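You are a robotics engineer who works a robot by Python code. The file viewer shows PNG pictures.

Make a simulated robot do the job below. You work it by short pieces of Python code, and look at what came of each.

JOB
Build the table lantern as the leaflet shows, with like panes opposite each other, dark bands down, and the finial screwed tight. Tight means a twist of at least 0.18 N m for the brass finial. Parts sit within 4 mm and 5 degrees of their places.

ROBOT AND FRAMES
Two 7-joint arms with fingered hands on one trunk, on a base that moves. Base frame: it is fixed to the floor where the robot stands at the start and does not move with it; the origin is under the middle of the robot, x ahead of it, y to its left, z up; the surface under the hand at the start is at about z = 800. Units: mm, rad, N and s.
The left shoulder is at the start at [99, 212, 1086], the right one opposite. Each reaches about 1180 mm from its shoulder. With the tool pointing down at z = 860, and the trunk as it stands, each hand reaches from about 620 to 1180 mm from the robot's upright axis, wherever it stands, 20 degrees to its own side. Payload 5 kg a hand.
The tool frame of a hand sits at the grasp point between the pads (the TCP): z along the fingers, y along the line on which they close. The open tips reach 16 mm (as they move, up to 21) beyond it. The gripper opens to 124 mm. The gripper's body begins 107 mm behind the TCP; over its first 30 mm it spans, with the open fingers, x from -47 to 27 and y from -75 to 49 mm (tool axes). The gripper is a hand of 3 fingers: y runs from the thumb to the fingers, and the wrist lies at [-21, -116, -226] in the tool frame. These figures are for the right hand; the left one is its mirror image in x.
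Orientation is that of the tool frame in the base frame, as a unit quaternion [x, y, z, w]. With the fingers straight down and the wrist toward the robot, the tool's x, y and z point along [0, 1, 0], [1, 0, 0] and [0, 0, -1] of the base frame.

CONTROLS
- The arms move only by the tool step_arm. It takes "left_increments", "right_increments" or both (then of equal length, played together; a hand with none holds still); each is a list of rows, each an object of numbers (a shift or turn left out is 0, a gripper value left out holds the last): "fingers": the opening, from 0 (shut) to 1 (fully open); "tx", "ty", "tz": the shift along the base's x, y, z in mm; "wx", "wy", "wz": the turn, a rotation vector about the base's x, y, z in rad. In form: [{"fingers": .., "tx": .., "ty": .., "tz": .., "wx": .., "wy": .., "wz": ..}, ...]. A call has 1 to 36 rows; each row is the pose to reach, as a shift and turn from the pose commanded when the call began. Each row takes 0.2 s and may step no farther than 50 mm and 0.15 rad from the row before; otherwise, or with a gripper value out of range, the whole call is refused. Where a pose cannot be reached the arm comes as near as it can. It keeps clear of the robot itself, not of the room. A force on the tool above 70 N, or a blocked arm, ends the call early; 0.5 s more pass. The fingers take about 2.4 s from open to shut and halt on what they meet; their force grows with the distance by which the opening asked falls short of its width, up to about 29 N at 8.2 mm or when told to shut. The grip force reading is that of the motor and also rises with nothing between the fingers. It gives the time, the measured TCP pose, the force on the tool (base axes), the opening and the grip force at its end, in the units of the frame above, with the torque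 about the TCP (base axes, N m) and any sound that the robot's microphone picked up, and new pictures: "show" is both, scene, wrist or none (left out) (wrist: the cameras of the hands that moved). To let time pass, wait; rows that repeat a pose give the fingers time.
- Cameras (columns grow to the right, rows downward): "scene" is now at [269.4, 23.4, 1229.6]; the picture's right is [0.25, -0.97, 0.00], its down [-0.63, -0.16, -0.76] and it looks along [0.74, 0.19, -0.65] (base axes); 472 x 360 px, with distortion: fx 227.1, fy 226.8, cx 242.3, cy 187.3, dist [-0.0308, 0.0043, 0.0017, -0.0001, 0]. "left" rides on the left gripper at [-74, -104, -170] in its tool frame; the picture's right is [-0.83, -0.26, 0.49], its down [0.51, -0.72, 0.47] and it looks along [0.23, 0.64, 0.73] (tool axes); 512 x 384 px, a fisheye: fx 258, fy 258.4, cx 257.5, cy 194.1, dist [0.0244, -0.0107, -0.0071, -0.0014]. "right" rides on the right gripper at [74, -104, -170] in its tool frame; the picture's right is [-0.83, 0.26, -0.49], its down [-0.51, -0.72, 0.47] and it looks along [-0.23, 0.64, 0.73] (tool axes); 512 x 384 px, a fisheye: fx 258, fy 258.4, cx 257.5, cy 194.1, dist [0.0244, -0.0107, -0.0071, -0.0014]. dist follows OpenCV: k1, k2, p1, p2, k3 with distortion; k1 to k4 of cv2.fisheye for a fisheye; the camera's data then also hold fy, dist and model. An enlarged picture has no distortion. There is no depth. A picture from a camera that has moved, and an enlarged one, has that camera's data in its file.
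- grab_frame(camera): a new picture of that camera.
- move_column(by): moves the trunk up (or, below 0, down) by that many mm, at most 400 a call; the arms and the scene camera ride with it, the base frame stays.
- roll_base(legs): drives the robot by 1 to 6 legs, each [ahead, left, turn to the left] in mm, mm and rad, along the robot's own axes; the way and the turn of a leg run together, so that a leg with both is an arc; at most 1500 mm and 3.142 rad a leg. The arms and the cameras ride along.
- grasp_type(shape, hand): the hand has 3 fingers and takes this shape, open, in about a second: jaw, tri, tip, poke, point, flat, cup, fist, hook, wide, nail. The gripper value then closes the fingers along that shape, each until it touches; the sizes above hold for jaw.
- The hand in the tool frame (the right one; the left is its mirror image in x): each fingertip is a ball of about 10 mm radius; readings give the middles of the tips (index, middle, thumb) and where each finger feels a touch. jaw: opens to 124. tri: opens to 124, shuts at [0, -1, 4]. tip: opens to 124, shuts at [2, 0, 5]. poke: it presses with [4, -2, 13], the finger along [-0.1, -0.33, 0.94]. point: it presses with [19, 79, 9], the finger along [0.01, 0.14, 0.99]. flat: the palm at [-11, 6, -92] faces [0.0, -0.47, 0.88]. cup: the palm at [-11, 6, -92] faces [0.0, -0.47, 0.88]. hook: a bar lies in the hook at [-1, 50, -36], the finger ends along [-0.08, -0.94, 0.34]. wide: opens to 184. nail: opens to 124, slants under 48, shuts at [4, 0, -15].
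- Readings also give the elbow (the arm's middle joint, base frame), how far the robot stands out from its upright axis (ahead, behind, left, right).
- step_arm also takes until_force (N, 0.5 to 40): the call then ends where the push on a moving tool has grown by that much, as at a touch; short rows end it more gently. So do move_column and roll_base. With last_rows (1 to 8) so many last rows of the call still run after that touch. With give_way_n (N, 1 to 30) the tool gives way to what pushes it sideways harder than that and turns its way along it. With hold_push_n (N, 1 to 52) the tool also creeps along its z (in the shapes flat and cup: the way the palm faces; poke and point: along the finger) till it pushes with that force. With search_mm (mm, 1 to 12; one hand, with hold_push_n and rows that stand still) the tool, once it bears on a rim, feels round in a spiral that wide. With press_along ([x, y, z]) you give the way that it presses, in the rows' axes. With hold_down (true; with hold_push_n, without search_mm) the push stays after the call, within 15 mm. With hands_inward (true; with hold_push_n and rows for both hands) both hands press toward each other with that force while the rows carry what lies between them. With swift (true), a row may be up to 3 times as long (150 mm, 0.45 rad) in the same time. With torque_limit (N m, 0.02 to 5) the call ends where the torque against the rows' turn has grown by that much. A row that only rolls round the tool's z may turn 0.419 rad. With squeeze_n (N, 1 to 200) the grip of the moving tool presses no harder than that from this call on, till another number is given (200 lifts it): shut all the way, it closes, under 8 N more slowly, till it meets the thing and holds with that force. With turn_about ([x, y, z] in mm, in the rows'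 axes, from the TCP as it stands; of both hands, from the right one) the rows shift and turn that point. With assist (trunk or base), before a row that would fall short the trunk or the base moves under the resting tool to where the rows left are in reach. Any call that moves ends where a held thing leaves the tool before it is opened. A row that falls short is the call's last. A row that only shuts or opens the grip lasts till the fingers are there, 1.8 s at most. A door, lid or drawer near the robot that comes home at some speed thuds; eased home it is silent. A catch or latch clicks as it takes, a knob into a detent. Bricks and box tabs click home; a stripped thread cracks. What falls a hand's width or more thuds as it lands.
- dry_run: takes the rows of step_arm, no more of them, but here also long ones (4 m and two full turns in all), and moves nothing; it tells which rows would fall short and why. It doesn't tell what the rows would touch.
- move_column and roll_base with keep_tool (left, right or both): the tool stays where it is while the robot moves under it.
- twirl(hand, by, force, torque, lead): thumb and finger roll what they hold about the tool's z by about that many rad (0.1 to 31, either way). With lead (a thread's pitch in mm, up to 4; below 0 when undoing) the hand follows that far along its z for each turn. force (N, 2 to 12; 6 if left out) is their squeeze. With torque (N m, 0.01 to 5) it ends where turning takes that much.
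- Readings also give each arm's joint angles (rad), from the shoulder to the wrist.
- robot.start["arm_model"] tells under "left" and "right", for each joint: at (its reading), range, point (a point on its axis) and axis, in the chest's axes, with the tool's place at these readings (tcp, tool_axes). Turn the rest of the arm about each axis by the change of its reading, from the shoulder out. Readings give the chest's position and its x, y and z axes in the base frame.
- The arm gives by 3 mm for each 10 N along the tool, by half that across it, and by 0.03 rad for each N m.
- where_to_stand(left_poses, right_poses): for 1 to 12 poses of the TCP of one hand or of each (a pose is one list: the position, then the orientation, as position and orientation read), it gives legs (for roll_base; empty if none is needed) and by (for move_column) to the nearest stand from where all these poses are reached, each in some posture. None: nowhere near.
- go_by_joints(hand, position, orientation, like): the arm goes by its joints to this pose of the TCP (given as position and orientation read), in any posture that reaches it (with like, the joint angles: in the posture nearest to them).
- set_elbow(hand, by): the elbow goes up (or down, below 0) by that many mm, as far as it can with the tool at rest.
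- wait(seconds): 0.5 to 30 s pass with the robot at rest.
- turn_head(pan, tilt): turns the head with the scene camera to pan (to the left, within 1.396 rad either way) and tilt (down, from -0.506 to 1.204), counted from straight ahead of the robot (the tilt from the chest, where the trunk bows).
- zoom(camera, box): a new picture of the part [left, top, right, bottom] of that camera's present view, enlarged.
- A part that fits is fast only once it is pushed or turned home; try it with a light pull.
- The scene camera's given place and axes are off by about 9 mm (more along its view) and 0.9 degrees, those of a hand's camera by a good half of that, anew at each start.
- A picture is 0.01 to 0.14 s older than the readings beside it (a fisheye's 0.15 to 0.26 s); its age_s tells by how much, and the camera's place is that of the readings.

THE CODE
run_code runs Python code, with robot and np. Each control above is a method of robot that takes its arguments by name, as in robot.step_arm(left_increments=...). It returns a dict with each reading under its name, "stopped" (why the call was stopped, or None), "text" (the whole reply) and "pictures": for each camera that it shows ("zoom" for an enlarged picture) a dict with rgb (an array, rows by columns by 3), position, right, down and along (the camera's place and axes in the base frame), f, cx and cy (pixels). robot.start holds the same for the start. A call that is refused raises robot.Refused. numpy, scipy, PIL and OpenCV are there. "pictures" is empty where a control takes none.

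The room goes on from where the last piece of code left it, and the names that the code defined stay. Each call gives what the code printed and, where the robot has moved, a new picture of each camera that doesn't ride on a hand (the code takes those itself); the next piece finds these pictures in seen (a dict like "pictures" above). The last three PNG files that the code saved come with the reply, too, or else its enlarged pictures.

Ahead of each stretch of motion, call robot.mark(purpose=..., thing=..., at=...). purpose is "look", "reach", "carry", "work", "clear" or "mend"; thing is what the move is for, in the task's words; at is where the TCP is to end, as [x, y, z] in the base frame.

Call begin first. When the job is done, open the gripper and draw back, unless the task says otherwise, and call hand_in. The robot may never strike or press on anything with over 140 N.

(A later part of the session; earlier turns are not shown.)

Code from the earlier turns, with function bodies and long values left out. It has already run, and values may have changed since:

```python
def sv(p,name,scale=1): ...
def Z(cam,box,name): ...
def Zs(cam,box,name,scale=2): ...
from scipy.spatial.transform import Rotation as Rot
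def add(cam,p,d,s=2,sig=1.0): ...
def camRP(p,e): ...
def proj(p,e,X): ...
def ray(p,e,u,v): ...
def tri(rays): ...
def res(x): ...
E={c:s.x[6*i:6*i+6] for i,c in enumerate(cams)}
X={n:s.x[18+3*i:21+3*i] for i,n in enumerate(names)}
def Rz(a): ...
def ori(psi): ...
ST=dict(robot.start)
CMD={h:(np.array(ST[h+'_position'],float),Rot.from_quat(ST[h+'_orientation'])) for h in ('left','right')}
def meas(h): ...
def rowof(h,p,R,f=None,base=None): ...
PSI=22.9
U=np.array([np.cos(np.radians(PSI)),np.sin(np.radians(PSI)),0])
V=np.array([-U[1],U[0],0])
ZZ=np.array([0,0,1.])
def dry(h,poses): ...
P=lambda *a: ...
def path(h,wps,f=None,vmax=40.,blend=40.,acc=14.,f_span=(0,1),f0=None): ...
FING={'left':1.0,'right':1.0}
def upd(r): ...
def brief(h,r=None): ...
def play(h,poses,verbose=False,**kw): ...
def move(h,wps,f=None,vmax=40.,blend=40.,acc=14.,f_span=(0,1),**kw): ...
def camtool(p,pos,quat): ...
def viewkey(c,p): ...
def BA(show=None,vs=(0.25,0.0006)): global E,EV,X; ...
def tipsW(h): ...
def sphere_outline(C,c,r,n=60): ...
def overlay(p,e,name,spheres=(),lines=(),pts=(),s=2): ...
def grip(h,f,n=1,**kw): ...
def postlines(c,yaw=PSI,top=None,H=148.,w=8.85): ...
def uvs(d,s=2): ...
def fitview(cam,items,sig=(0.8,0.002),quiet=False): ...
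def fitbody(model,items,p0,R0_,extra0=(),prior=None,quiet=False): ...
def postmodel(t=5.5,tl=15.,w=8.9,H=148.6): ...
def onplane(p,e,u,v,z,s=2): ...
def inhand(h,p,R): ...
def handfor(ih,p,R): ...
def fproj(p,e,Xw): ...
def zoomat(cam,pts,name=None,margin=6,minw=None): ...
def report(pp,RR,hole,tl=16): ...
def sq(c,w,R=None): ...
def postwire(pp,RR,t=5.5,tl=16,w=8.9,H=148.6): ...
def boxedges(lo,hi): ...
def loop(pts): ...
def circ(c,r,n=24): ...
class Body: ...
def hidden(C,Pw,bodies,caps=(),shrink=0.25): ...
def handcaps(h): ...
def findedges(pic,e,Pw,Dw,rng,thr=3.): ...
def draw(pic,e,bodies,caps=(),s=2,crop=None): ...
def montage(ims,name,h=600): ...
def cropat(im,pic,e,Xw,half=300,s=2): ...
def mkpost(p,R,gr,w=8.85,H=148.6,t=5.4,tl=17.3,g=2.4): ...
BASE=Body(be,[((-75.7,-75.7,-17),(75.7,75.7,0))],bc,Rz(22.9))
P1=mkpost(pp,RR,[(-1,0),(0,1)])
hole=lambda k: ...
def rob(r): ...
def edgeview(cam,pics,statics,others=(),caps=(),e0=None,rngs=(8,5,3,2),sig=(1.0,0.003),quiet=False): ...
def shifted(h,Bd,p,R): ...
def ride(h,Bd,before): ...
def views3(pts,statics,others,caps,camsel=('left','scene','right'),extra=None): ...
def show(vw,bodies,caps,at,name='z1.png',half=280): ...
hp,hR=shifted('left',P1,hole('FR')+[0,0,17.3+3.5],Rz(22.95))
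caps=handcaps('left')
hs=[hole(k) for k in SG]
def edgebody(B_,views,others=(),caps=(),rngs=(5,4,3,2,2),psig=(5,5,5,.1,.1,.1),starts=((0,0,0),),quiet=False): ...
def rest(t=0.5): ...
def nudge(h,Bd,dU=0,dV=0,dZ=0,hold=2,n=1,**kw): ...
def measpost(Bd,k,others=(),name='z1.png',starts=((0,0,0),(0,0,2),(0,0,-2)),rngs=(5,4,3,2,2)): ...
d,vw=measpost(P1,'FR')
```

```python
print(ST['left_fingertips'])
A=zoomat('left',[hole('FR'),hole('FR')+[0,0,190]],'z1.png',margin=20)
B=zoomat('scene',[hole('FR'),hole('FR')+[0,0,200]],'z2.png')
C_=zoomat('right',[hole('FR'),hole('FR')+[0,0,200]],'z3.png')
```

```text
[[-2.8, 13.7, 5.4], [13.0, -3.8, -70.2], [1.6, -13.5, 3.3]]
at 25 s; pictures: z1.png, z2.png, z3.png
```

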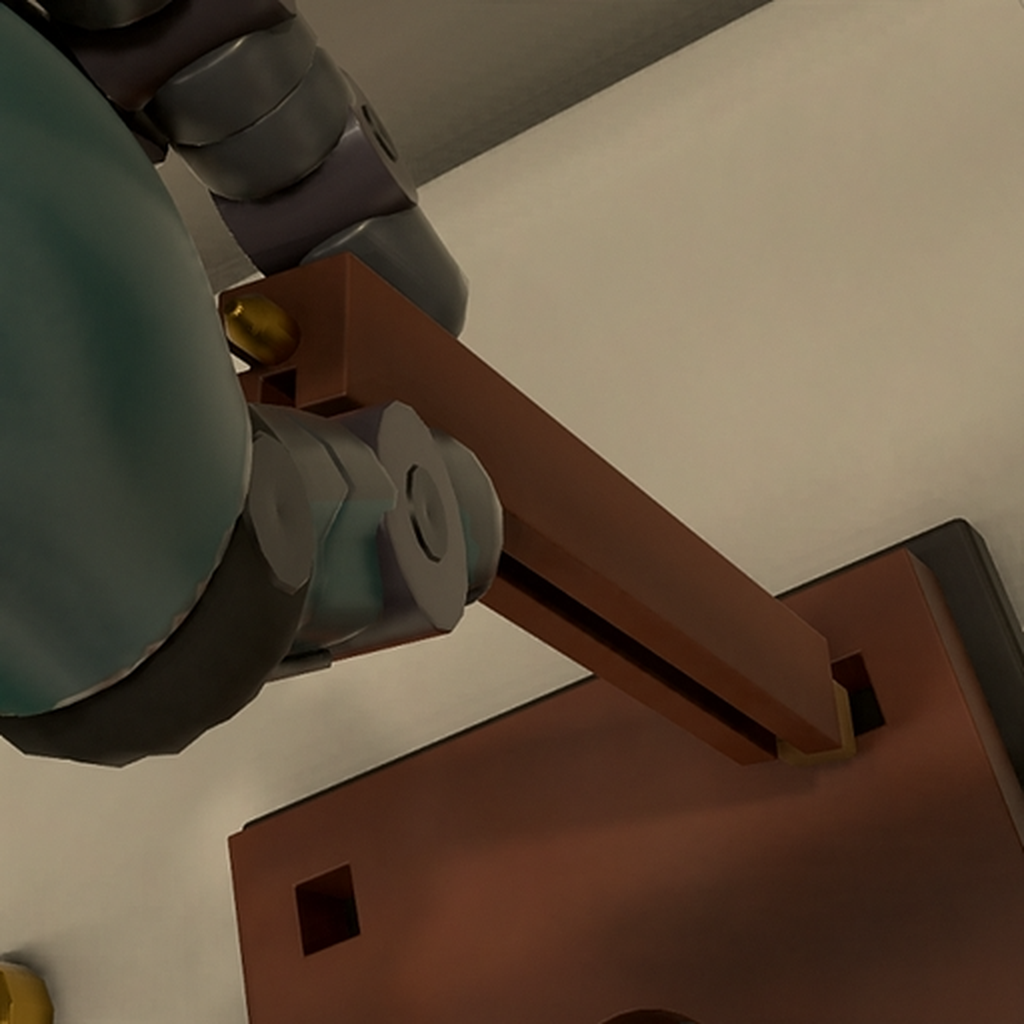

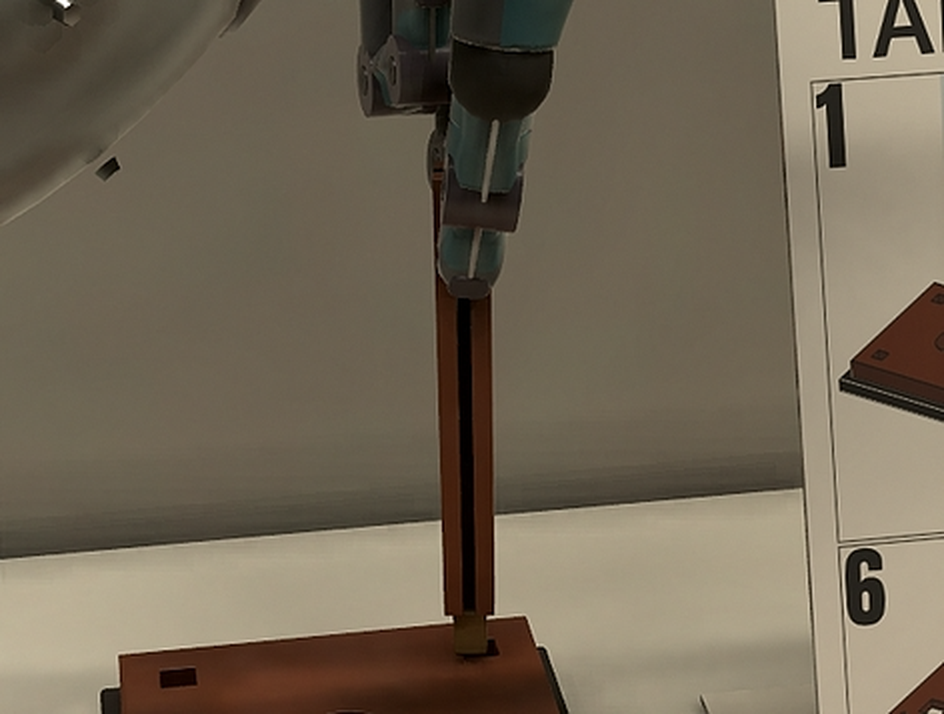

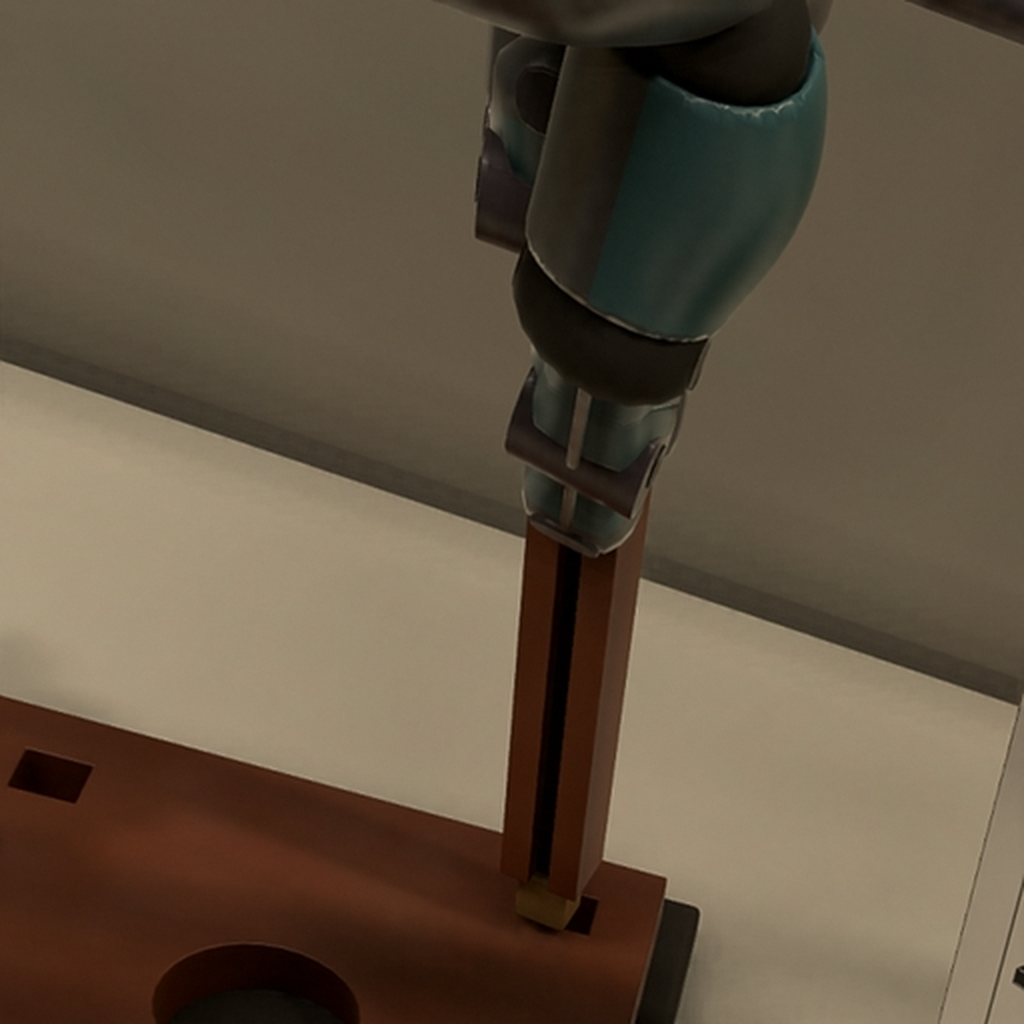

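```python
robot.mark(purpose='mend',thing='post',at=CMD['left'][0].tolist())
r=grip('left',0.0,5,squeeze_n=8); print(ST['left_fingertips'])
A=zoomat('left',[hole('FR'),hole('FR')+[0,0,190]],'z1.png',margin=20)
C_=zoomat('right',[hole('FR'),hole('FR')+[0,0,200]],'z3.png')
```

```text
left_touch: [[-1.9, 7.1, 4.7], -, [-0.3, -10.8, 3.4]]
left joints allow a turn about the tool's z of: [2.094, -1.571]
left t 26.6 pos [971.1 215.7 985.7] err [-0.64 -1.39  0.68] roterr(deg) [-0.41 -0.04  0.01] F [0.8, -0.6, -1.1] T [0.01, 0.02, -0.03] open 12.1 gf 8.2 stopped None
[[-2.8, 14.9, 5.4], [13.0, -3.8, -70.2], [-1.4, -15.5, 2.6]]
at 27 s; pictures: scene, z1.png, z3.png
```

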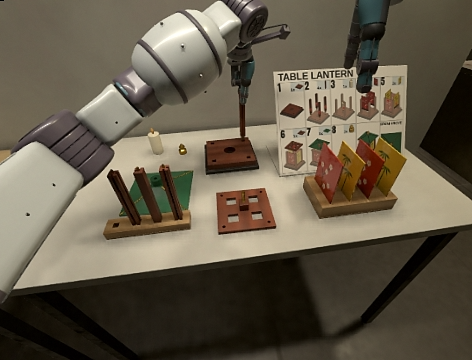

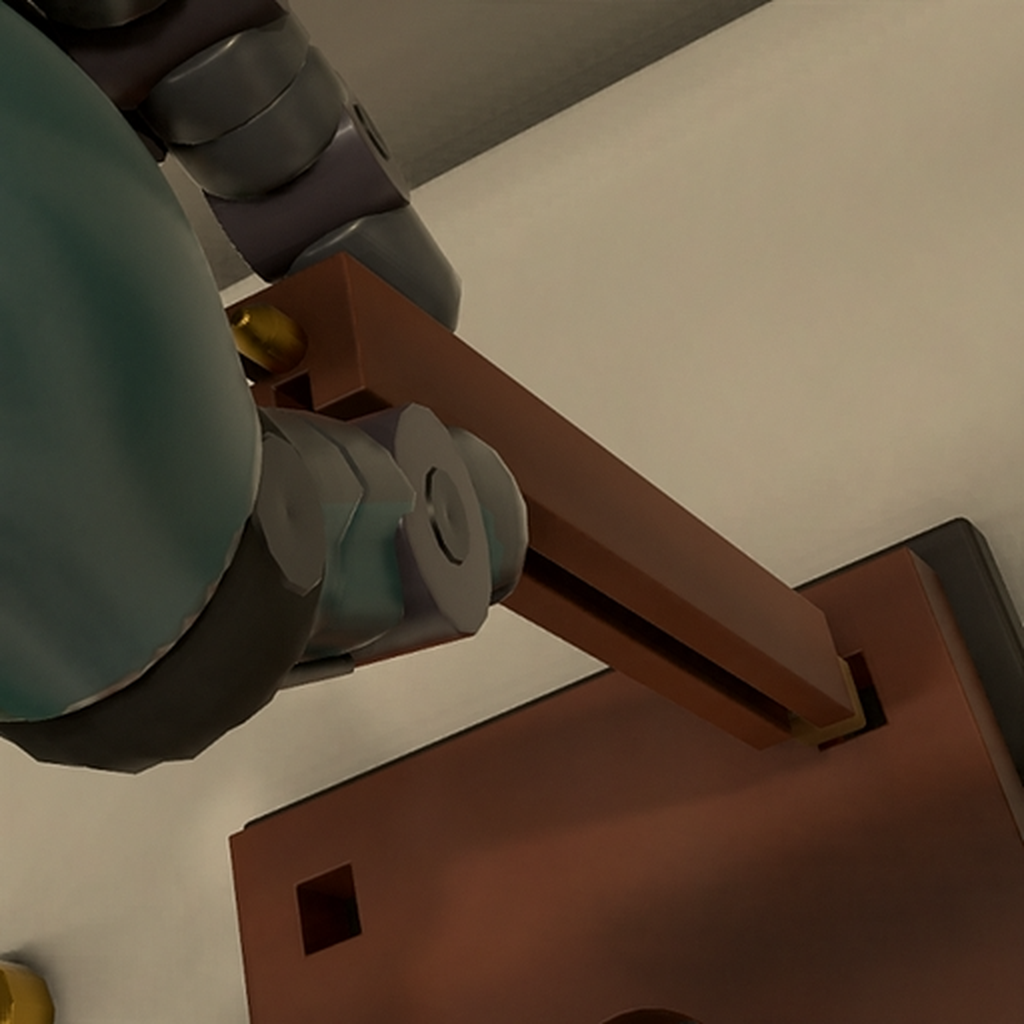

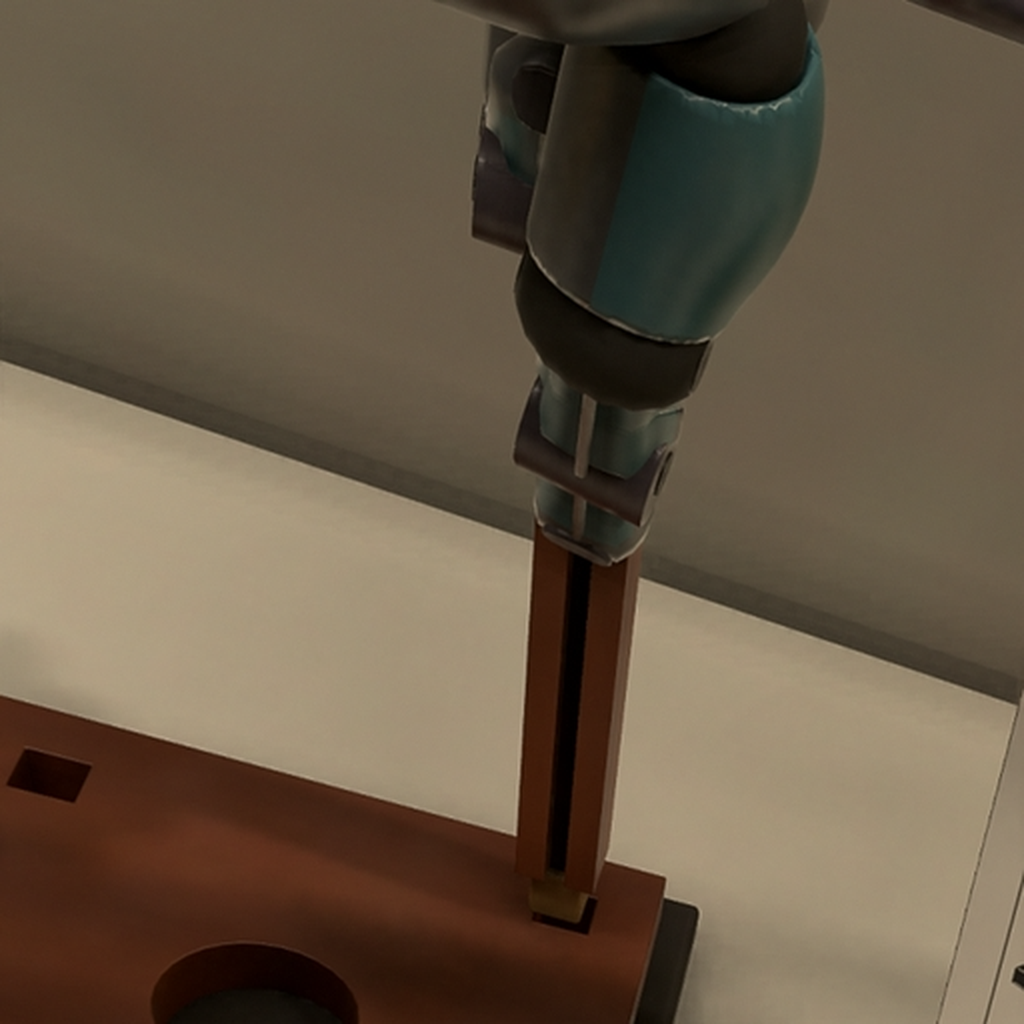

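```python
P1.p=hole('FR')+[0,0,20.5]+1.0*V;P1.R=Rz(23)
d,vw=measpost(P1,'FR',rngs=(8,5,4,3,2,2))
```

```text
by readings: tenon foot off hole U,V,Z [0.  1.  3.2]
left view [-0.04  0.33  1.57] [0.08 0.03 0.01] n 234 med px 0.3
scene view [-0.11 -0.19  0.31] [-0.   -0.01  0.01] n 257 med px 0.3
right view [-0.6  -0.24  0.7 ] [ 0.01 -0.01 -0.03] n 247 med px 0.29
pos [970.09 214.98 854.5 ] sd [0.08 0.11 0.35] yaw 21.55 lean U,V [0.42 0.11] sd [0.11 0.09 0.23] n [127, 122, 200, 145] med 0.47
tenon foot off hole U,V,Z [-1.22  1.55  2.85]
at 27 s; pictures: z1.png
```

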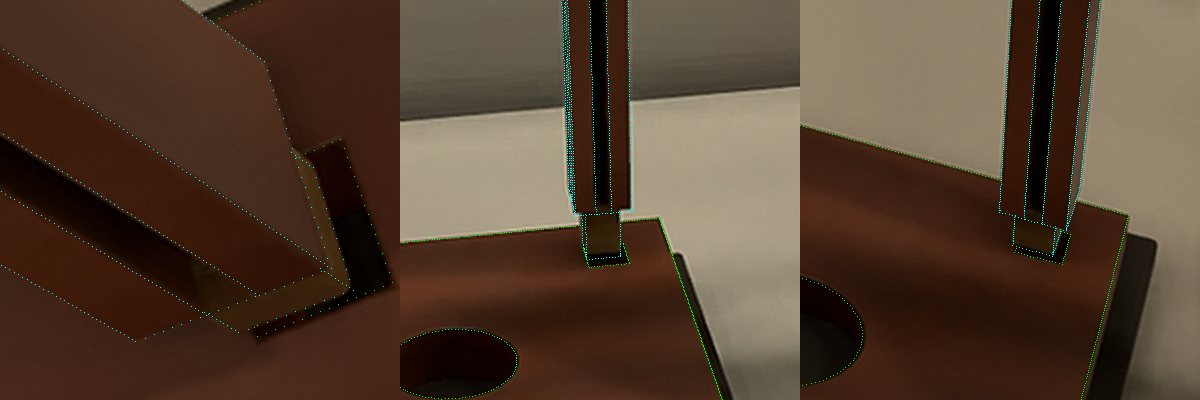

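```python
robot.mark(purpose='carry',thing='post',at=(CMD['left'][0]-[0,0,20]).tolist())
q0=np.array(ST['left_joint angles'])
nudge('left',P1,dU=0.8,dV=-1.4,dZ=-1.0,hold=3)
print(np.array(ST['left_joint angles'])-q0)
d,vw=measpost(P1,'FR')
```

```text
left_touch: [[-1.6, 8.3, 4.9], -, [-0.9, -9.6, 3.7]]
left joints allow a turn about the tool's z of: [2.094, -1.571]
left t 27.5 pos [974.  213.9 983.4] err [ 0.98 -2.21 -0.62] roterr(deg) [-0.41 -0.04  0.01] F [-0.7, -0.6, -0.7] T [-0.02, 0.03, -0.02] open 11.3 gf 8.0 stopped None
[ 0.   -0.01  0.   -0.01 -0.    0.   -0.  ]
by readings: tenon foot off hole U,V,Z [ 0.75 -1.23  0.55]
left view [1.22 0.14 0.42] [-0.02  0.16 -0.1 ] n 223 med px 0.38
scene view [-0.12 -0.17  0.32] [-0.   -0.01  0.01] n 252 med px 0.46
right view [-0.61 -0.2   0.79] [ 0.01 -0.   -0.04] n 252 med px 0.29
pos [971.3  214.11 852.1 ] sd [0.08 0.1  0.33] yaw 21.64 lean U,V [ 0.51 -0.08] sd [0.1  0.09 0.24] n [126, 109, 205, 145] med 0.34
tenon foot off hole U,V,Z [-0.48  0.34  0.46]
at 28 s; pictures: scene, z1.png
```

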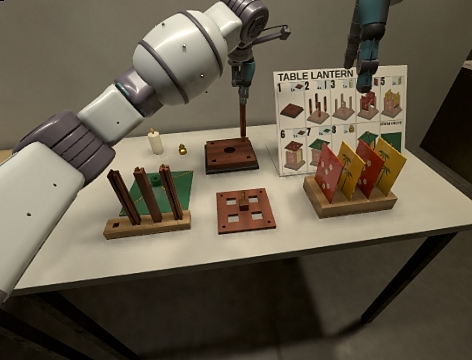

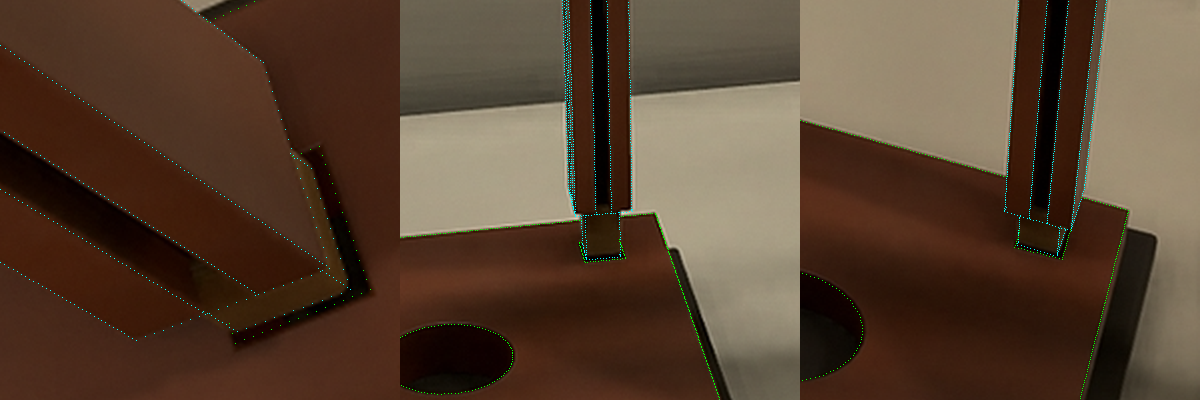

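```python
def lower(h,Bd,dz,step=3.,force=4.,d=(0,0,0),**kw):
    cp,cR=CMD[h];n=int(np.ceil(dz/step));b4=meas(h)
    r=play(h,[(cp+np.array(d)-ZZ*dz*(i+1)/n,cR,None) for i in range(n)]+[(cp+np.array(d)-ZZ*dz,cR,None)],until_force=force,**kw)
    print('went down',round(b4[0][2]-meas(h)[0][2],1))
    if Bd is not None: ride(h,Bd,b4)
    return r
r=lower('left',P1,21,d=0.3*U-0.2*V)
rest()
brief('left')
d,vw=measpost(P1,'FR')
```

```text
left_touch: [[-1.9, 7.3, 5.2], -, [0.1, -10.1, 2.6]]
left joints allow a turn about the tool's z of: [2.094, -1.571]
stopped in row 8 (left hand): the force on the tool changed by as much as was asked; the commanded pose now lies on the row's line, as far along as the tool got
left t 29.7 pos [972.  214.2 966.4] err [0. 0. 0.] roterr(deg) [0. 0. 0.] F [-0.3, -0.2, 0.2] T [0.03, 0.01, -0.02] open 10.8 gf 8.2 stopped stopped in row 8 (left hand): the force on the tool changed by as much as was asked; the commanded pose now lies on the row's line, as far along as the tool got
went down 17.0
left t 30.2 pos [972.1 214.2 966.4] err [0.1 0.  0. ] roterr(deg) [0. 0. 0.] F [-1.0, 0.8, -0.2] T [0.02, -0.02, -0.06] open 10.8 gf 7.9 stopped None
by readings: tenon foot off hole U,V,Z [ -2.21   1.39 -16.54]
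left view [0.29 0.94 1.81] [ 0.01  0.04 -0.09] n 168 med px 0.44
scene view [-0.11 -0.19  0.31] [ 0.   -0.01  0.01] n 236 med px 0.28
right view [-0.65 -0.25  0.81] [ 0.01 -0.01 -0.04] n 233 med px 0.33
pos [971.58 213.84 834.73] sd [0.1  0.13 0.31] yaw 21.44 lean U,V [0.36 0.15] sd [0.12 0.1  0.23] n [109, 109, 180, 122] med 0.27
tenon foot off hole U,V,Z [ -0.28  -0.09 -16.92]
at 30 s; pictures: scene, z1.png
```

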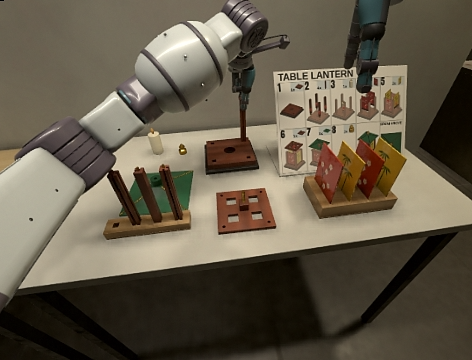

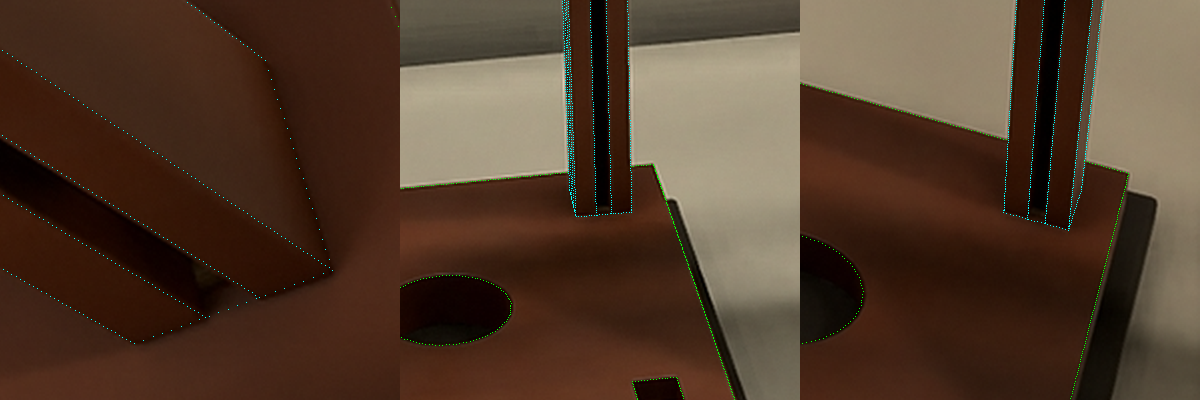

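```python
CMD['left']=(P(973.37,216.04,966.4),hR)
def play(h,poses,verbose=False,**kw):
    r=None
    for i in range(0,len(poses),36):
        ch=poses[i:i+36];c0=CMD[h]
        r=robot.step_arm(**{h+'_increments':[rowof(h,p,R,f) for p,R,f in ch]},**kw)
        upd(r)
        if ch[-1][2] is not None: FING[h]=ch[-1][2]
        if 'hold_push_n' in kw or 'give_way_n' in kw: CMD[h]=meas(h)
        elif r['stopped']:
            pts=[c0]+[(np.array(p),R) for p,R,f in ch];mp,mR=meas(h);best=None
            for (a,Ra),(b,Rb) in zip(pts[:-1],pts[1:]):
                for t in np.linspace(0,1,21):
                    q=a+(b-a)*t;Rq=Rot.from_rotvec((Rb*Ra.inv()).as_rotvec()*t)*Ra
                    dd=np.sum((q-mp)**2)+((Rq*mR.inv()).magnitude()*100)**2
                    if best is None or dd<best[0]: best=(dd,q,Rq)
            CMD[h]=best[1:]
        else: CMD[h]=(np.array(ch[-1][0]),ch[-1][1])
        if r['stopped']: break
    if verbose: print(r['text'])
    else:
        std=('t:','left_','right_','trunk','robot x','stands','chest','head','left joints allow','right joints allow','stopped in')
        ex=[l for l in r['text'].split('\n') if not l.startswith(std) or '_touch' in l]
        if ex: print('\n'.join(ex))
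    brief(h)
    return r
def move(h,wps,f=None,vmax=40.,blend=40.,acc=14.,f_span=(0,1),hold=2,pre=(),**kw):
    ps=path(h,wps,f,vmax,blend,acc,f_span,f0=pre[-1][2] if pre else None)
    return play(h,list(pre)+ps+[ps[-1]]*hold,**kw)
def orth(M):
    u,_,v=np.linalg.svd(M);return u@v
CT={'left':(P(-73.9,-103.7,-170),orth(np.array([[-0.831,-0.2609,0.4913],[0.506,-0.7213,0.4729],[0.231,0.6416,0.7315]]).T)),
    'right':(P(73.9,-103.7,-170),orth(np.array([[-0.831,0.2609,-0.4913],[-0.506,-0.7213,0.4729],[-0.231,0.6416,0.7315]]).T))}
def truehand(h,pic,e):
    Rc,C=camRP(pic,e);t,Rt=CT[h];Rt2=Rt@Rot.from_rotvec(E[h][3:]).as_matrix();t2=t+Rt@E[h][:3]
    R=Rc@Rt2.T;return C-R@t2,Rot.from_matrix(R)
tp,tR=truehand('left',*vw[0])
print('true hand',tp,'cmd',CMD['left'][0],np.degrees((tR*CMD['left'][1].inv()).as_rotvec()))
gp=P1.p+P1.R.apply([0,0,127]);print('post axis at grip in tool',tR.inv().apply(gp-tp),'rel yaw',np.degrees((tR*ori(21.44).inv()).as_rotvec()))
post={i:(X[f'p{i}NL']+X[f'p{i}FR'])/2 for i in (1,2,3,4)};print(post)
GR={1:[(-1,0),(0,1)],2:[(-1,0),(0,-1)],3:[(1,0),(0,1)],4:[(-1,0),(0,-1)]}
PP={i:mkpost(post[i]-[0,0,148.6],Rz(PSI),GR[i]) for i in (2,3,4)}
GPSI=PSI+4.5
g=post[2]-ori(GPSI).apply([-2,-0.5,0]);g[2]=1008
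cp,cR=CMD['left']
robot.mark(purpose='clear',thing='post',at=(cp+[0,0,60]).tolist())
r=play('left',[(cp,cR,36/124)])
robot.mark(purpose='reach',thing='post',at=[g[0],g[1],956.])
r=move('left',[(cp+[0,0,75],cR),(g+[0,0,30],ori(GPSI)),(g,ori(GPSI))],blend=[32,25],f=44/124,acc=12)
caps=handcaps('left')
A=zoomat('left',[PP[i].p+[0,0,z] for i in (2,3,4) for z in (0,160)],margin=8)
eA=edgeview('left',[A],list(PP.values()),[],caps)
tp,tR=truehand('left',A,eA);print('true hand',tp,'cmd',CMD['left'][0],np.degrees((tR*CMD['left'][1].inv()).as_rotvec()))
draw(A,eA,list(PP.values()),caps).save('z1.png')
```

```text
true hand [973.12 214.4  965.34] cmd [973.37 216.04 966.4 ] [-0.49 -0.01 -0.01]
post axis at grip in tool [ 0.42 -0.92  3.59] rel yaw [ 1.37 -1.51  5.04]
{1: array([533.27, 417.12, 975.11]), 2: array([552.72, 371.01, 974.83]), 3: array([572.  , 325.05, 974.87]), 4: array([591.08, 278.85, 975.04])}
left t 31.8 pos [972.2 214.2 966.3] err [-1.17 -1.84 -0.1 ] roterr(deg) [-0.41 -0.04  0.01] F [0.7, 0.6, -0.5] T [0.01, 0.0, 0.0] open 35.4 gf 0.1 stopped None
left t 35.7 pos [ 553.4  372.9 1004.9] err [ 1.16 -0.12 -3.1 ] roterr(deg) [-0.4  -0.43 -0.17] F [0.5, -0.2, -0.9] T [0.01, 0.02, -0.03] open 42.3 gf 0.0 stopped None
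left view [0.2  0.64 1.18] [0.06 0.08 0.01] n 583 med px 0.29
true hand [ 554.25  373.49 1003.99] cmd [ 552.24  373.02 1008.  ] [-0.33 -0.29 -0.25]
at 36 s; pictures: scene, z1.png
```

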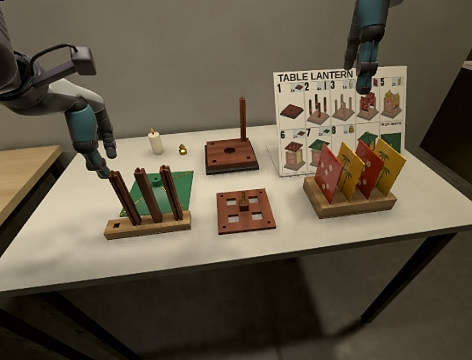

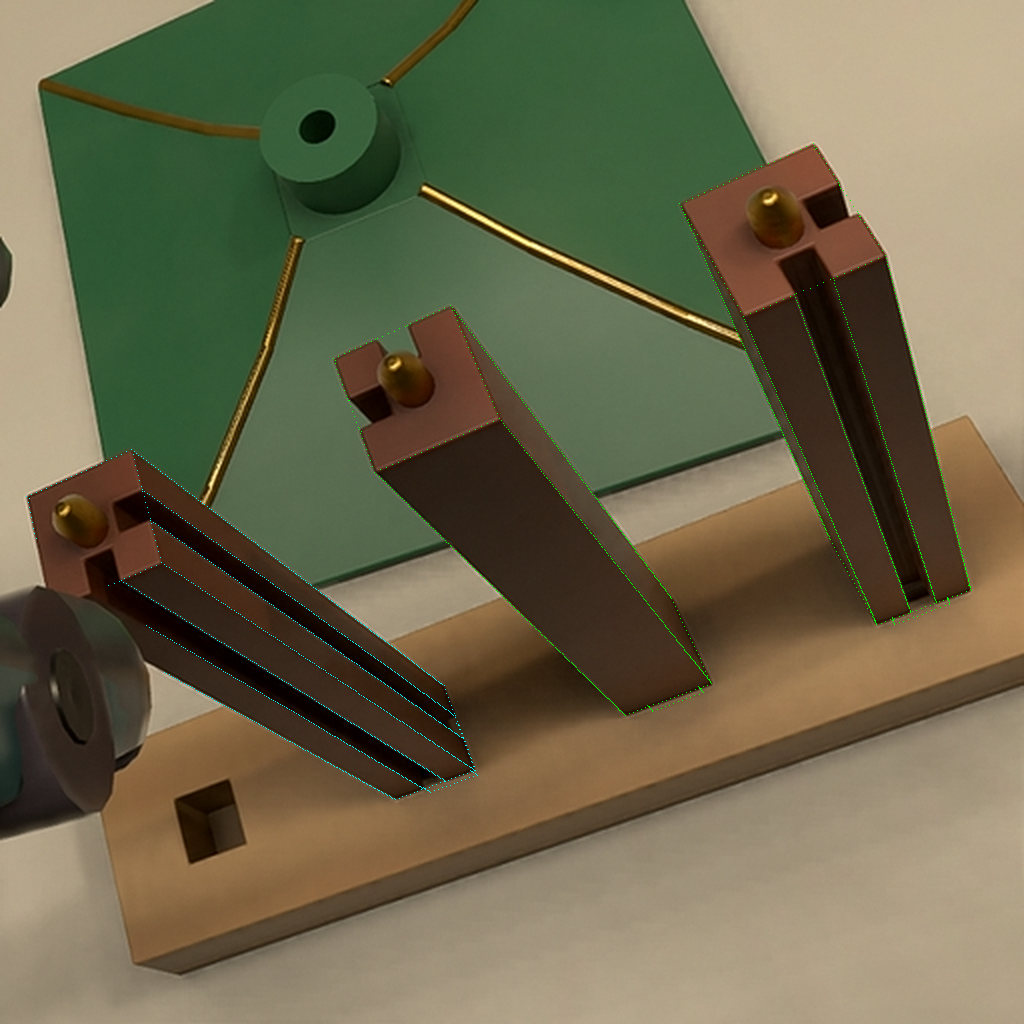

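```python
def graspost(i,tp,tR,rest_,zt=955.5):
    want=post[i]-tR.apply([0.4,-0.9,0]);want[2]=zt
    cp,cR=CMD['left'];g=cp+want-tp
    robot.mark(purpose='reach',thing='post',at=g.tolist())
    mid=g.copy();mid[2]=cp[2]-22
    ps=path('left',[(mid,cR),(g,cR)],f=30/124,vmax=22,acc=12)
    play('left',ps+[ps[-1]])
    grip('left',0.0,3,squeeze_n=8);print(ST['left_fingertips'])
def ingrip(Bd,statics,name='z1.png'):
    caps=handcaps('left')
    A=zoomat('left',[b.p+[0,0,z] for b in [Bd]+statics for z in (0,160)],margin=8)
    eA=edgeview('left',[A],statics,[Bd],caps) if statics else E['left']
    B=zoomat('scene',[b.p+[0,0,z] for b in [Bd]+statics for z in (0,160)],margin=8)
    eB=edgeview('scene',[B],statics,[Bd],caps,sig=(.5,.001)) if statics else E['scene']
    edgebody(Bd,[(A,eA),(B,eB)],statics,caps,rngs=(8,5,3,2,2))
    tp,tR=truehand('left',A,eA)
    print('true hand',tp,'cmd',CMD['left'][0],'axis in tool',tR.inv().apply(Bd.p+Bd.R.apply([0,0,127])-tp))
    montage([draw(A,eA,[Bd]+statics,caps),draw(B,eB,[Bd]+statics,caps)],name,700)
    return tp,tR
graspost(2,tp,tR,[3,4])
tp,tR=ingrip(PP[2],[PP[3],PP[4]])
```

```text
left t 37.2 pos [551.9 369.8 959.8] err [ 0.21 -0.8   0.29] roterr(deg) [-0.4  -0.43 -0.17] F [-0.3, -0.6, -0.5] T [0.02, 0.02, -0.03] open 30.4 gf 0.1 stopped None
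left_touch: [[-1.8, 8.9, 4.6], -, [-1.5, -9.1, 4.8]]
left t 39.1 pos [551.9 369.9 959.8] err [ 0.21 -0.7   0.29] roterr(deg) [-0.4  -0.43 -0.17] F [0.3, 0.2, 0.8] T [0.02, -0.01, -0.02] open 13.0 gf 8.5 stopped None
[[-1.8, 16.5, 4.7], [13.3, -3.9, -68.5], [-0.1, -17.4, 4.0]]
left view [-0.05  0.42  1.55] [ 0.1  -0.01  0.  ] n 334 med px 0.31
scene view [-0.13 -0.03  0.25] [ 0.02 -0.01  0.02] n 405 med px 0.23
pos [552.09 370.04 826.36] sd [0.15 0.22 0.37] yaw 22.85 lean U,V [0.12 0.41] sd [0.1  0.08 0.4 ] n [200, 195] med 0.24
true hand [552.1  369.31 959.55] cmd [551.69 370.6  959.51] axis in tool [1.59 0.65 6.18]
at 39 s; pictures: scene, z1.png
```

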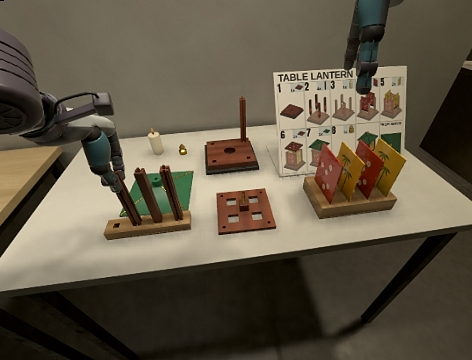

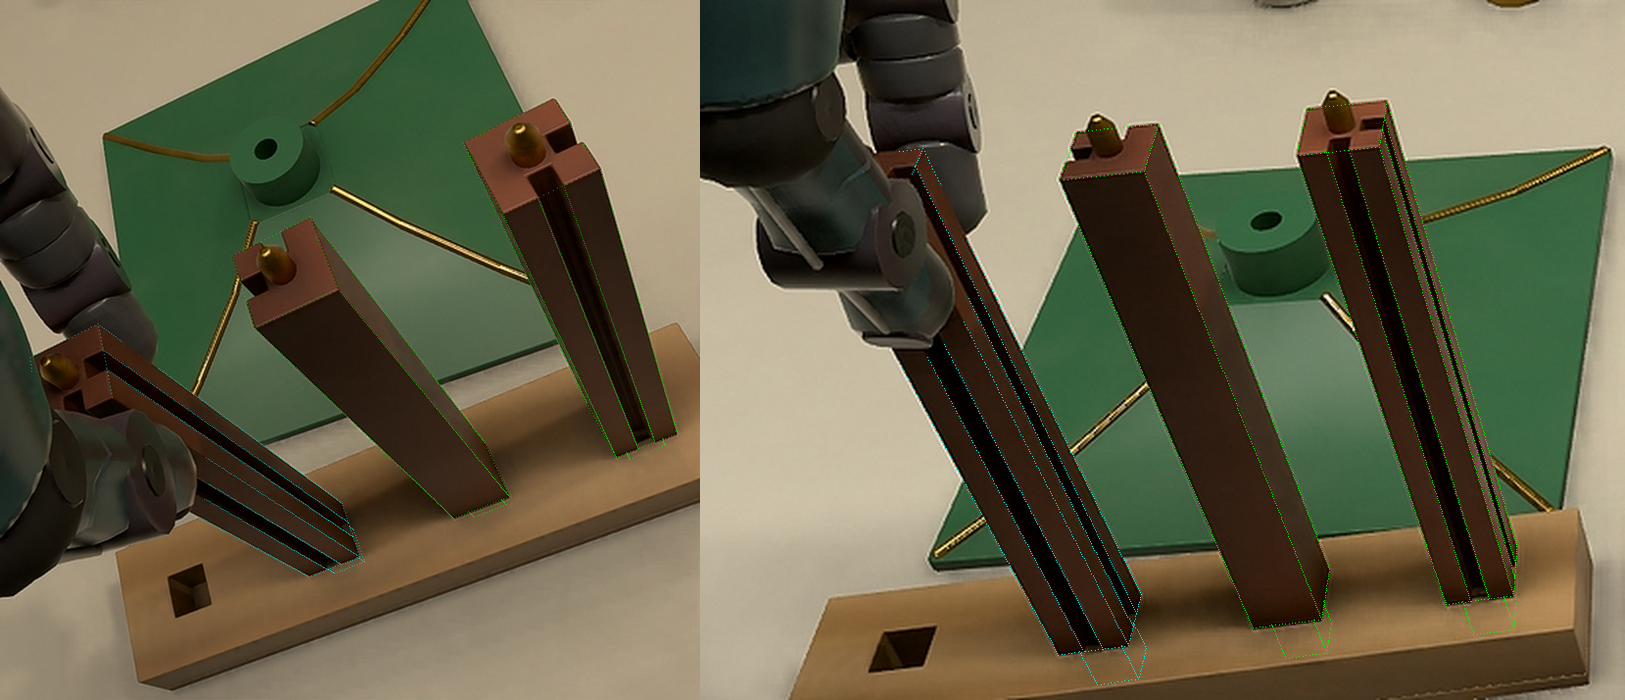

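```python
def carrypost(Bd,k,tp,tR,yaw=22.95,via=None,others=()):
    ih=(tR.inv().apply(Bd.p-tp),tR.inv()*Bd.R)
    hp,hR=handfor(ih,hole(k)+[0,0,17.3+6],Rz(yaw))
    cp,cR=CMD['left']
    robot.mark(purpose='carry',thing='post',at=(hp-[0,0,23]).tolist())
    up=[(cp+[0,0,z],cR,None) for z in (3,9,18)]
    save=CMD['left'];CMD['left']=(cp+[0,0,18],cR)
    ps=path('left',[(cp+[0,0,62],cR)]+(via or [])+[(hp+[0,0,32],hR),(hp,hR)],blend=[32]+[70]*len(via or [])+[26],vmax=38,acc=11)
    CMD['left']=save
    play('left',up+ps+[ps[-1]]*3)
    Bd.p=hp+hR.apply(ih[0]);Bd.R=hR*ih[1]
    return measpost(Bd,k,others,rngs=(10,7,5,4,3,2,2),starts=((0,0,0),(0,0,-3),(0,0,3),(2,0,0),(-2,0,0),(0,2,0),(0,-2,0)))
d,vw=carrypost(PP[2],'FL',tp,tR,others=[P1])
```

```text
left_touch: [[-1.9, 9.5, 5.1], -, [-1.1, -8.7, 4.4]]
left t 43.4 pos [926.9 313.1 990.6] err [-1.98 -0.61 -0.23] roterr(deg) [-0.48 -0.17 -0.09] F [-0.7, -1.4, -0.9] T [-0.01, 0.04, 0.01] open 12.9 gf 8.4 stopped None
by readings: tenon foot off hole U,V,Z [0. 0. 6.]
left view [0.7  0.58 1.53] [-0.01  0.01  0.05] n 245 med px 0.31
scene view [-0.07 -0.14  0.29] [-0.01 -0.01  0.01] n 229 med px 0.45
right view [-0.63 -0.3   0.68] [-0.01  0.   -0.01] n 225 med px 0.34
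pos [927.   311.8  856.17] sd [0.11 0.14 0.33] yaw 23.47 lean U,V [0.76 0.66] sd [0.13 0.1  0.25] n [187, 146, 217, 203] med 0.45
tenon foot off hole U,V,Z [-3.26 -2.85  4.52]
at 43 s; pictures: scene, z1.png
```

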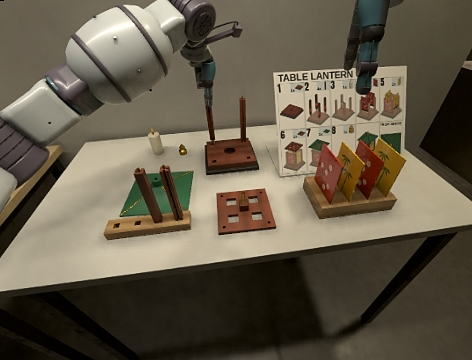

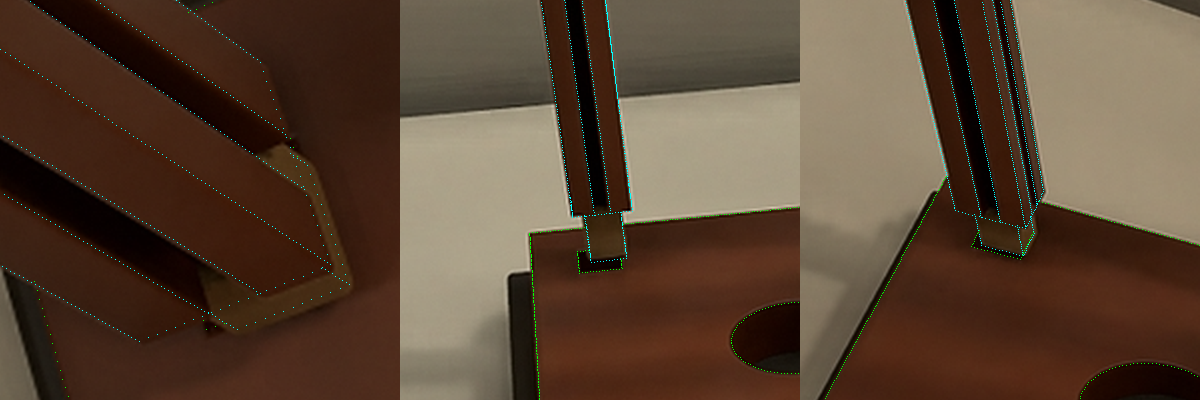

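```python
def align(h,Bd,p,R,gain=0.85,foot=None,hold=3):
    foot=P(0,0,-17.3) if foot is None else foot
    f0=Bd.p+Bd.R.apply(foot);f1=np.asarray(p)+R.apply(foot)
    fg=f0+(f1-f0)*[gain,gain,1]
    hp,hR=shifted(h,Bd,fg-R.apply(foot),R)
    cp,cR=CMD[h]
    mid=((cp+hp)/2,Rot.from_rotvec((hR*cR.inv()).as_rotvec()/2)*cR,None)
    play(h,[mid]+[(hp,hR,None)]*(1+hold))
    Bd.p=np.array(p,float);Bd.R=R
align('left',PP[2],hole('FL')+[0,0,17.3+2.5],Rz(22.95))
d,vw=measpost(PP[2],'FL',[P1])
```

```text
left_touch: [[-2.1, 9.3, 4.5], -, [-1.2, -9.8, 4.2]]
left t 44.5 pos [928.7 313.  989.3] err [-0.6  -1.63  0.49] roterr(deg) [-0.51 -0.25 -0.14] F [-0.5, 0.4, -0.1] T [-0.05, -0.04, -0.01] open 12.9 gf 8.1 stopped None
by readings: tenon foot off hole U,V,Z [0.  0.  2.5]
left view [0.45 0.12 1.46] [ 0.06 -0.02  0.01] n 245 med px 0.33
scene view [-0.08 -0.15  0.31] [-0.01 -0.01  0.01] n 229 med px 0.46
right view [-0.69 -0.3   0.69] [ 0.   -0.02 -0.03] n 223 med px 0.31
pos [928.9  314.45 855.45] sd [0.08 0.11 0.3 ] yaw 22.9 lean U,V [0.07 0.07] sd [0.11 0.08 0.23] n [181, 165, 215, 195] med 0.25
tenon foot off hole U,V,Z [-0.26 -0.97  3.8 ]
at 45 s; pictures: scene, z1.png
```

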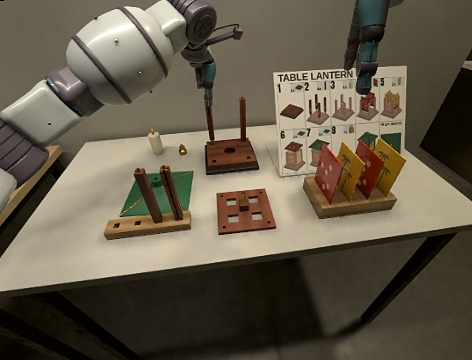

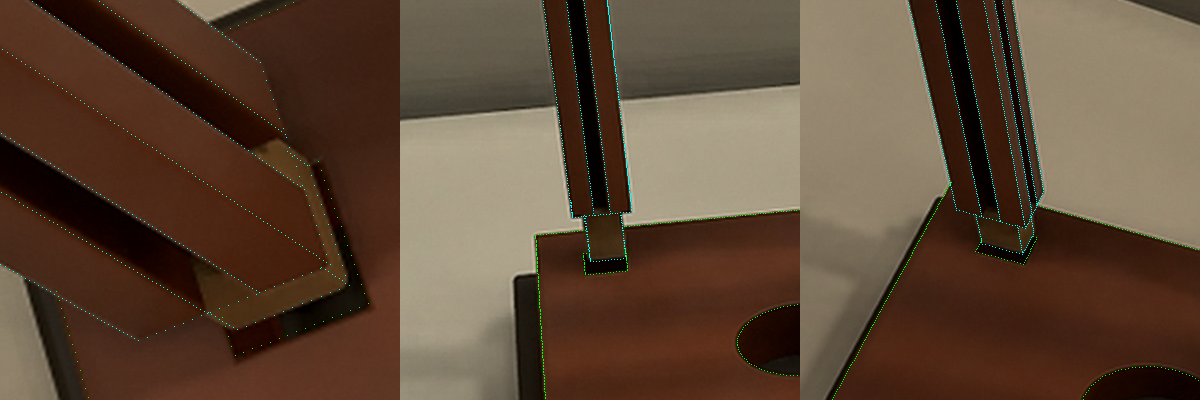

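```python
def insertpost(Bd,k,d,others):
    dd=-d.copy();dd[2]=0;p0,R0_=Bd.p.copy(),Bd.R;z0=CMD['left'][0][2]
    r=lower('left',None,d[2]+17.3+4,d=dd,step=2.5,force=3.5)
    Bd.p=p0+dd+[0,0,CMD['left'][0][2]-z0]
    rest(0.5)
    return measpost(Bd,k,others)
d,vw=insertpost(PP[2],'FL',d,[P1])
```

```text
left_touch: [[-2.4, 8.7, 4.9], -, [-0.8, -8.8, 4.1]]
left t 47.1 pos [927.9 312.5 968.7] err [-1.26 -3.12 -0.03] roterr(deg) [-0.51 -0.25 -0.14] F [0.1, 0.3, 0.4] T [0.03, 0.0, 0.03] open 13.0 gf 7.7 stopped stopped in row 10 (left hand): the force on the tool changed by as much as was asked; the commanded pose now lies on the row's line, as far along as the tool got
went down 20.6
by readings: tenon foot off hole U,V,Z [  0.     0.   -16.28]
left view [0.87 0.75 1.99] [-0.02  0.01 -0.04] n 220 med px 0.47
scene view [-0.16 -0.09  0.32] [-0.01 -0.02  0.01] n 215 med px 0.27
right view [-0.69 -0.38  0.75] [-0.01 -0.   -0.03] n 207 med px 0.28
pos [929.07 315.12 834.47] sd [0.1  0.14 0.33] yaw 22.9 lean U,V [0.3  0.18] sd [0.13 0.1  0.24] n [160, 145, 175, 167] med 0.25
tenon foot off hole U,V,Z [  0.08  -0.45 -17.18]
at 48 s; pictures: scene, z1.png
```

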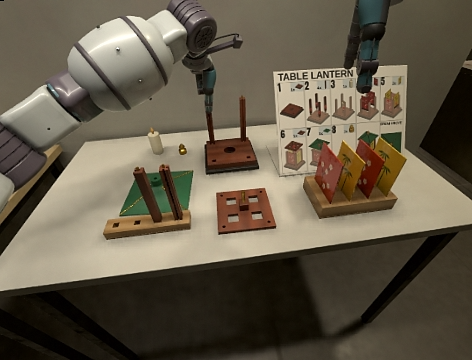

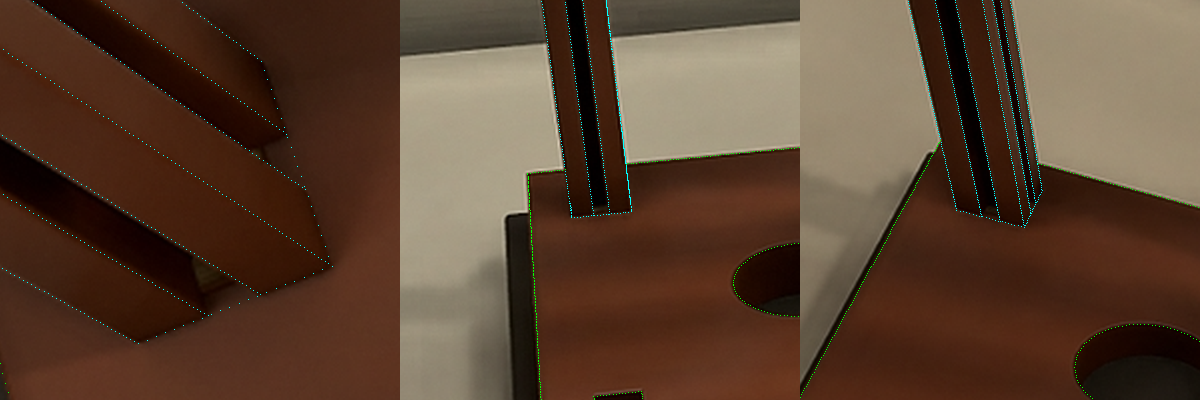

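```python
def release(h,thing,f=36/124,up=60):
    cp,cR=CMD[h]
    robot.mark(purpose='clear',thing=thing,at=(cp+[0,0,up]).tolist())
    play(h,[(cp,cR,f)])
release('left','post')
g=post[3]-ori(GPSI).apply([0.5,0,0]);g[2]=957
cp,cR=CMD['left']
robot.mark(purpose='reach',thing='post',at=g.tolist())
r=move('left',[(cp+[0,0,75],cR),(g+[0,0,80],ori(GPSI)),(g,ori(GPSI))],blend=[32,35],f=40/124,acc=11,hold=2)
caps=handcaps('left')
A=zoomat('left',[PP[i].p+[0,0,z] for i in (3,4) for z in (0,160)],margin=8)
eA=edgeview('left',[A],[PP[3],PP[4]],[],caps)
tp,tR=truehand('left',A,eA);print('true hand',tp,'cmd',CMD['left'][0],'axis in tool',tR.inv().apply(post[3]-tp))
draw(A,eA,[PP[3],PP[4]],caps,s=1).save('z1.png')
```

```text
left t 49.3 pos [928.  312.5 968.2] err [-1.16 -3.12 -0.53] roterr(deg) [-0.51 -0.25 -0.14] F [0.4, 0.2, -0.5] T [0.01, -0.01, -0.01] open 33.7 gf 0.0 stopped None
left t 53.1 pos [572.1 322.8 957.3] err [-0.13 -1.8   0.3 ] roterr(deg) [-0.22 -0.14  0.08] F [-0.2, -0.2, -0.3] T [0.03, 0.03, -0.03] open 36.5 gf 0.0 stopped None
left view [0.23 0.74 2.27] [ 0.15  0.05 -0.01] n 365 med px 0.27
true hand [573.02 323.22 956.87] cmd [572.23 324.6  957.  ] axis in tool [  2.04  -0.03 -18.01]
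at 53 s; pictures: scene, z1.png
```

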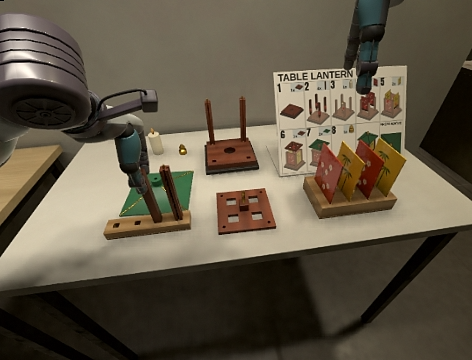

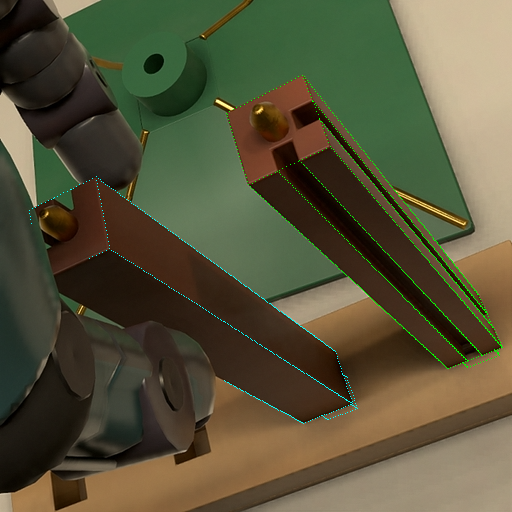

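```python
cp,cR=CMD['left']
play('left',[(cp+1.2*V,cR,28/124)]+[(cp+1.2*V,cR,0.0)]*3,squeeze_n=8);print(ST['left_fingertips'])
tp,tR=ingrip(PP[3],[PP[4]])
```

```text
left_touch: [[-2.3, 6.6, 5.2], -, [-0.6, -11.2, 3.1]]
left t 55.3 pos [572.4 322.8 955.7] err [ 0.63 -2.91 -1.3 ] roterr(deg) [-0.18 -0.29  0.08] F [0.9, 0.6, 0.2] T [0.03, -0.03, 0.0] open 12.5 gf 7.9 stopped None
[[-2.9, 14.2, 5.4], [12.1, -5.2, -68.5], [0.3, -19.9, 3.3]]
left view [-0.11  0.16  1.93] [ 0.   -0.03 -0.07] n 263 med px 0.34
scene view [-0.08 -0.04  0.07] [ 0.01 -0.01  0.  ] n 264 med px 0.23
pos [570.72 323.51 826.8 ] sd [0.14 0.19 0.41] yaw 22.66 lean U,V [-0.19  0.43] sd [0.09 0.09 0.46] n [92, 90] med 0.24
true hand [571.91 323.73 957.42] cmd [571.77 325.71 957.  ] axis in tool [ 1.36 -1.51  3.62]
at 55 s; pictures: scene, z1.png
```

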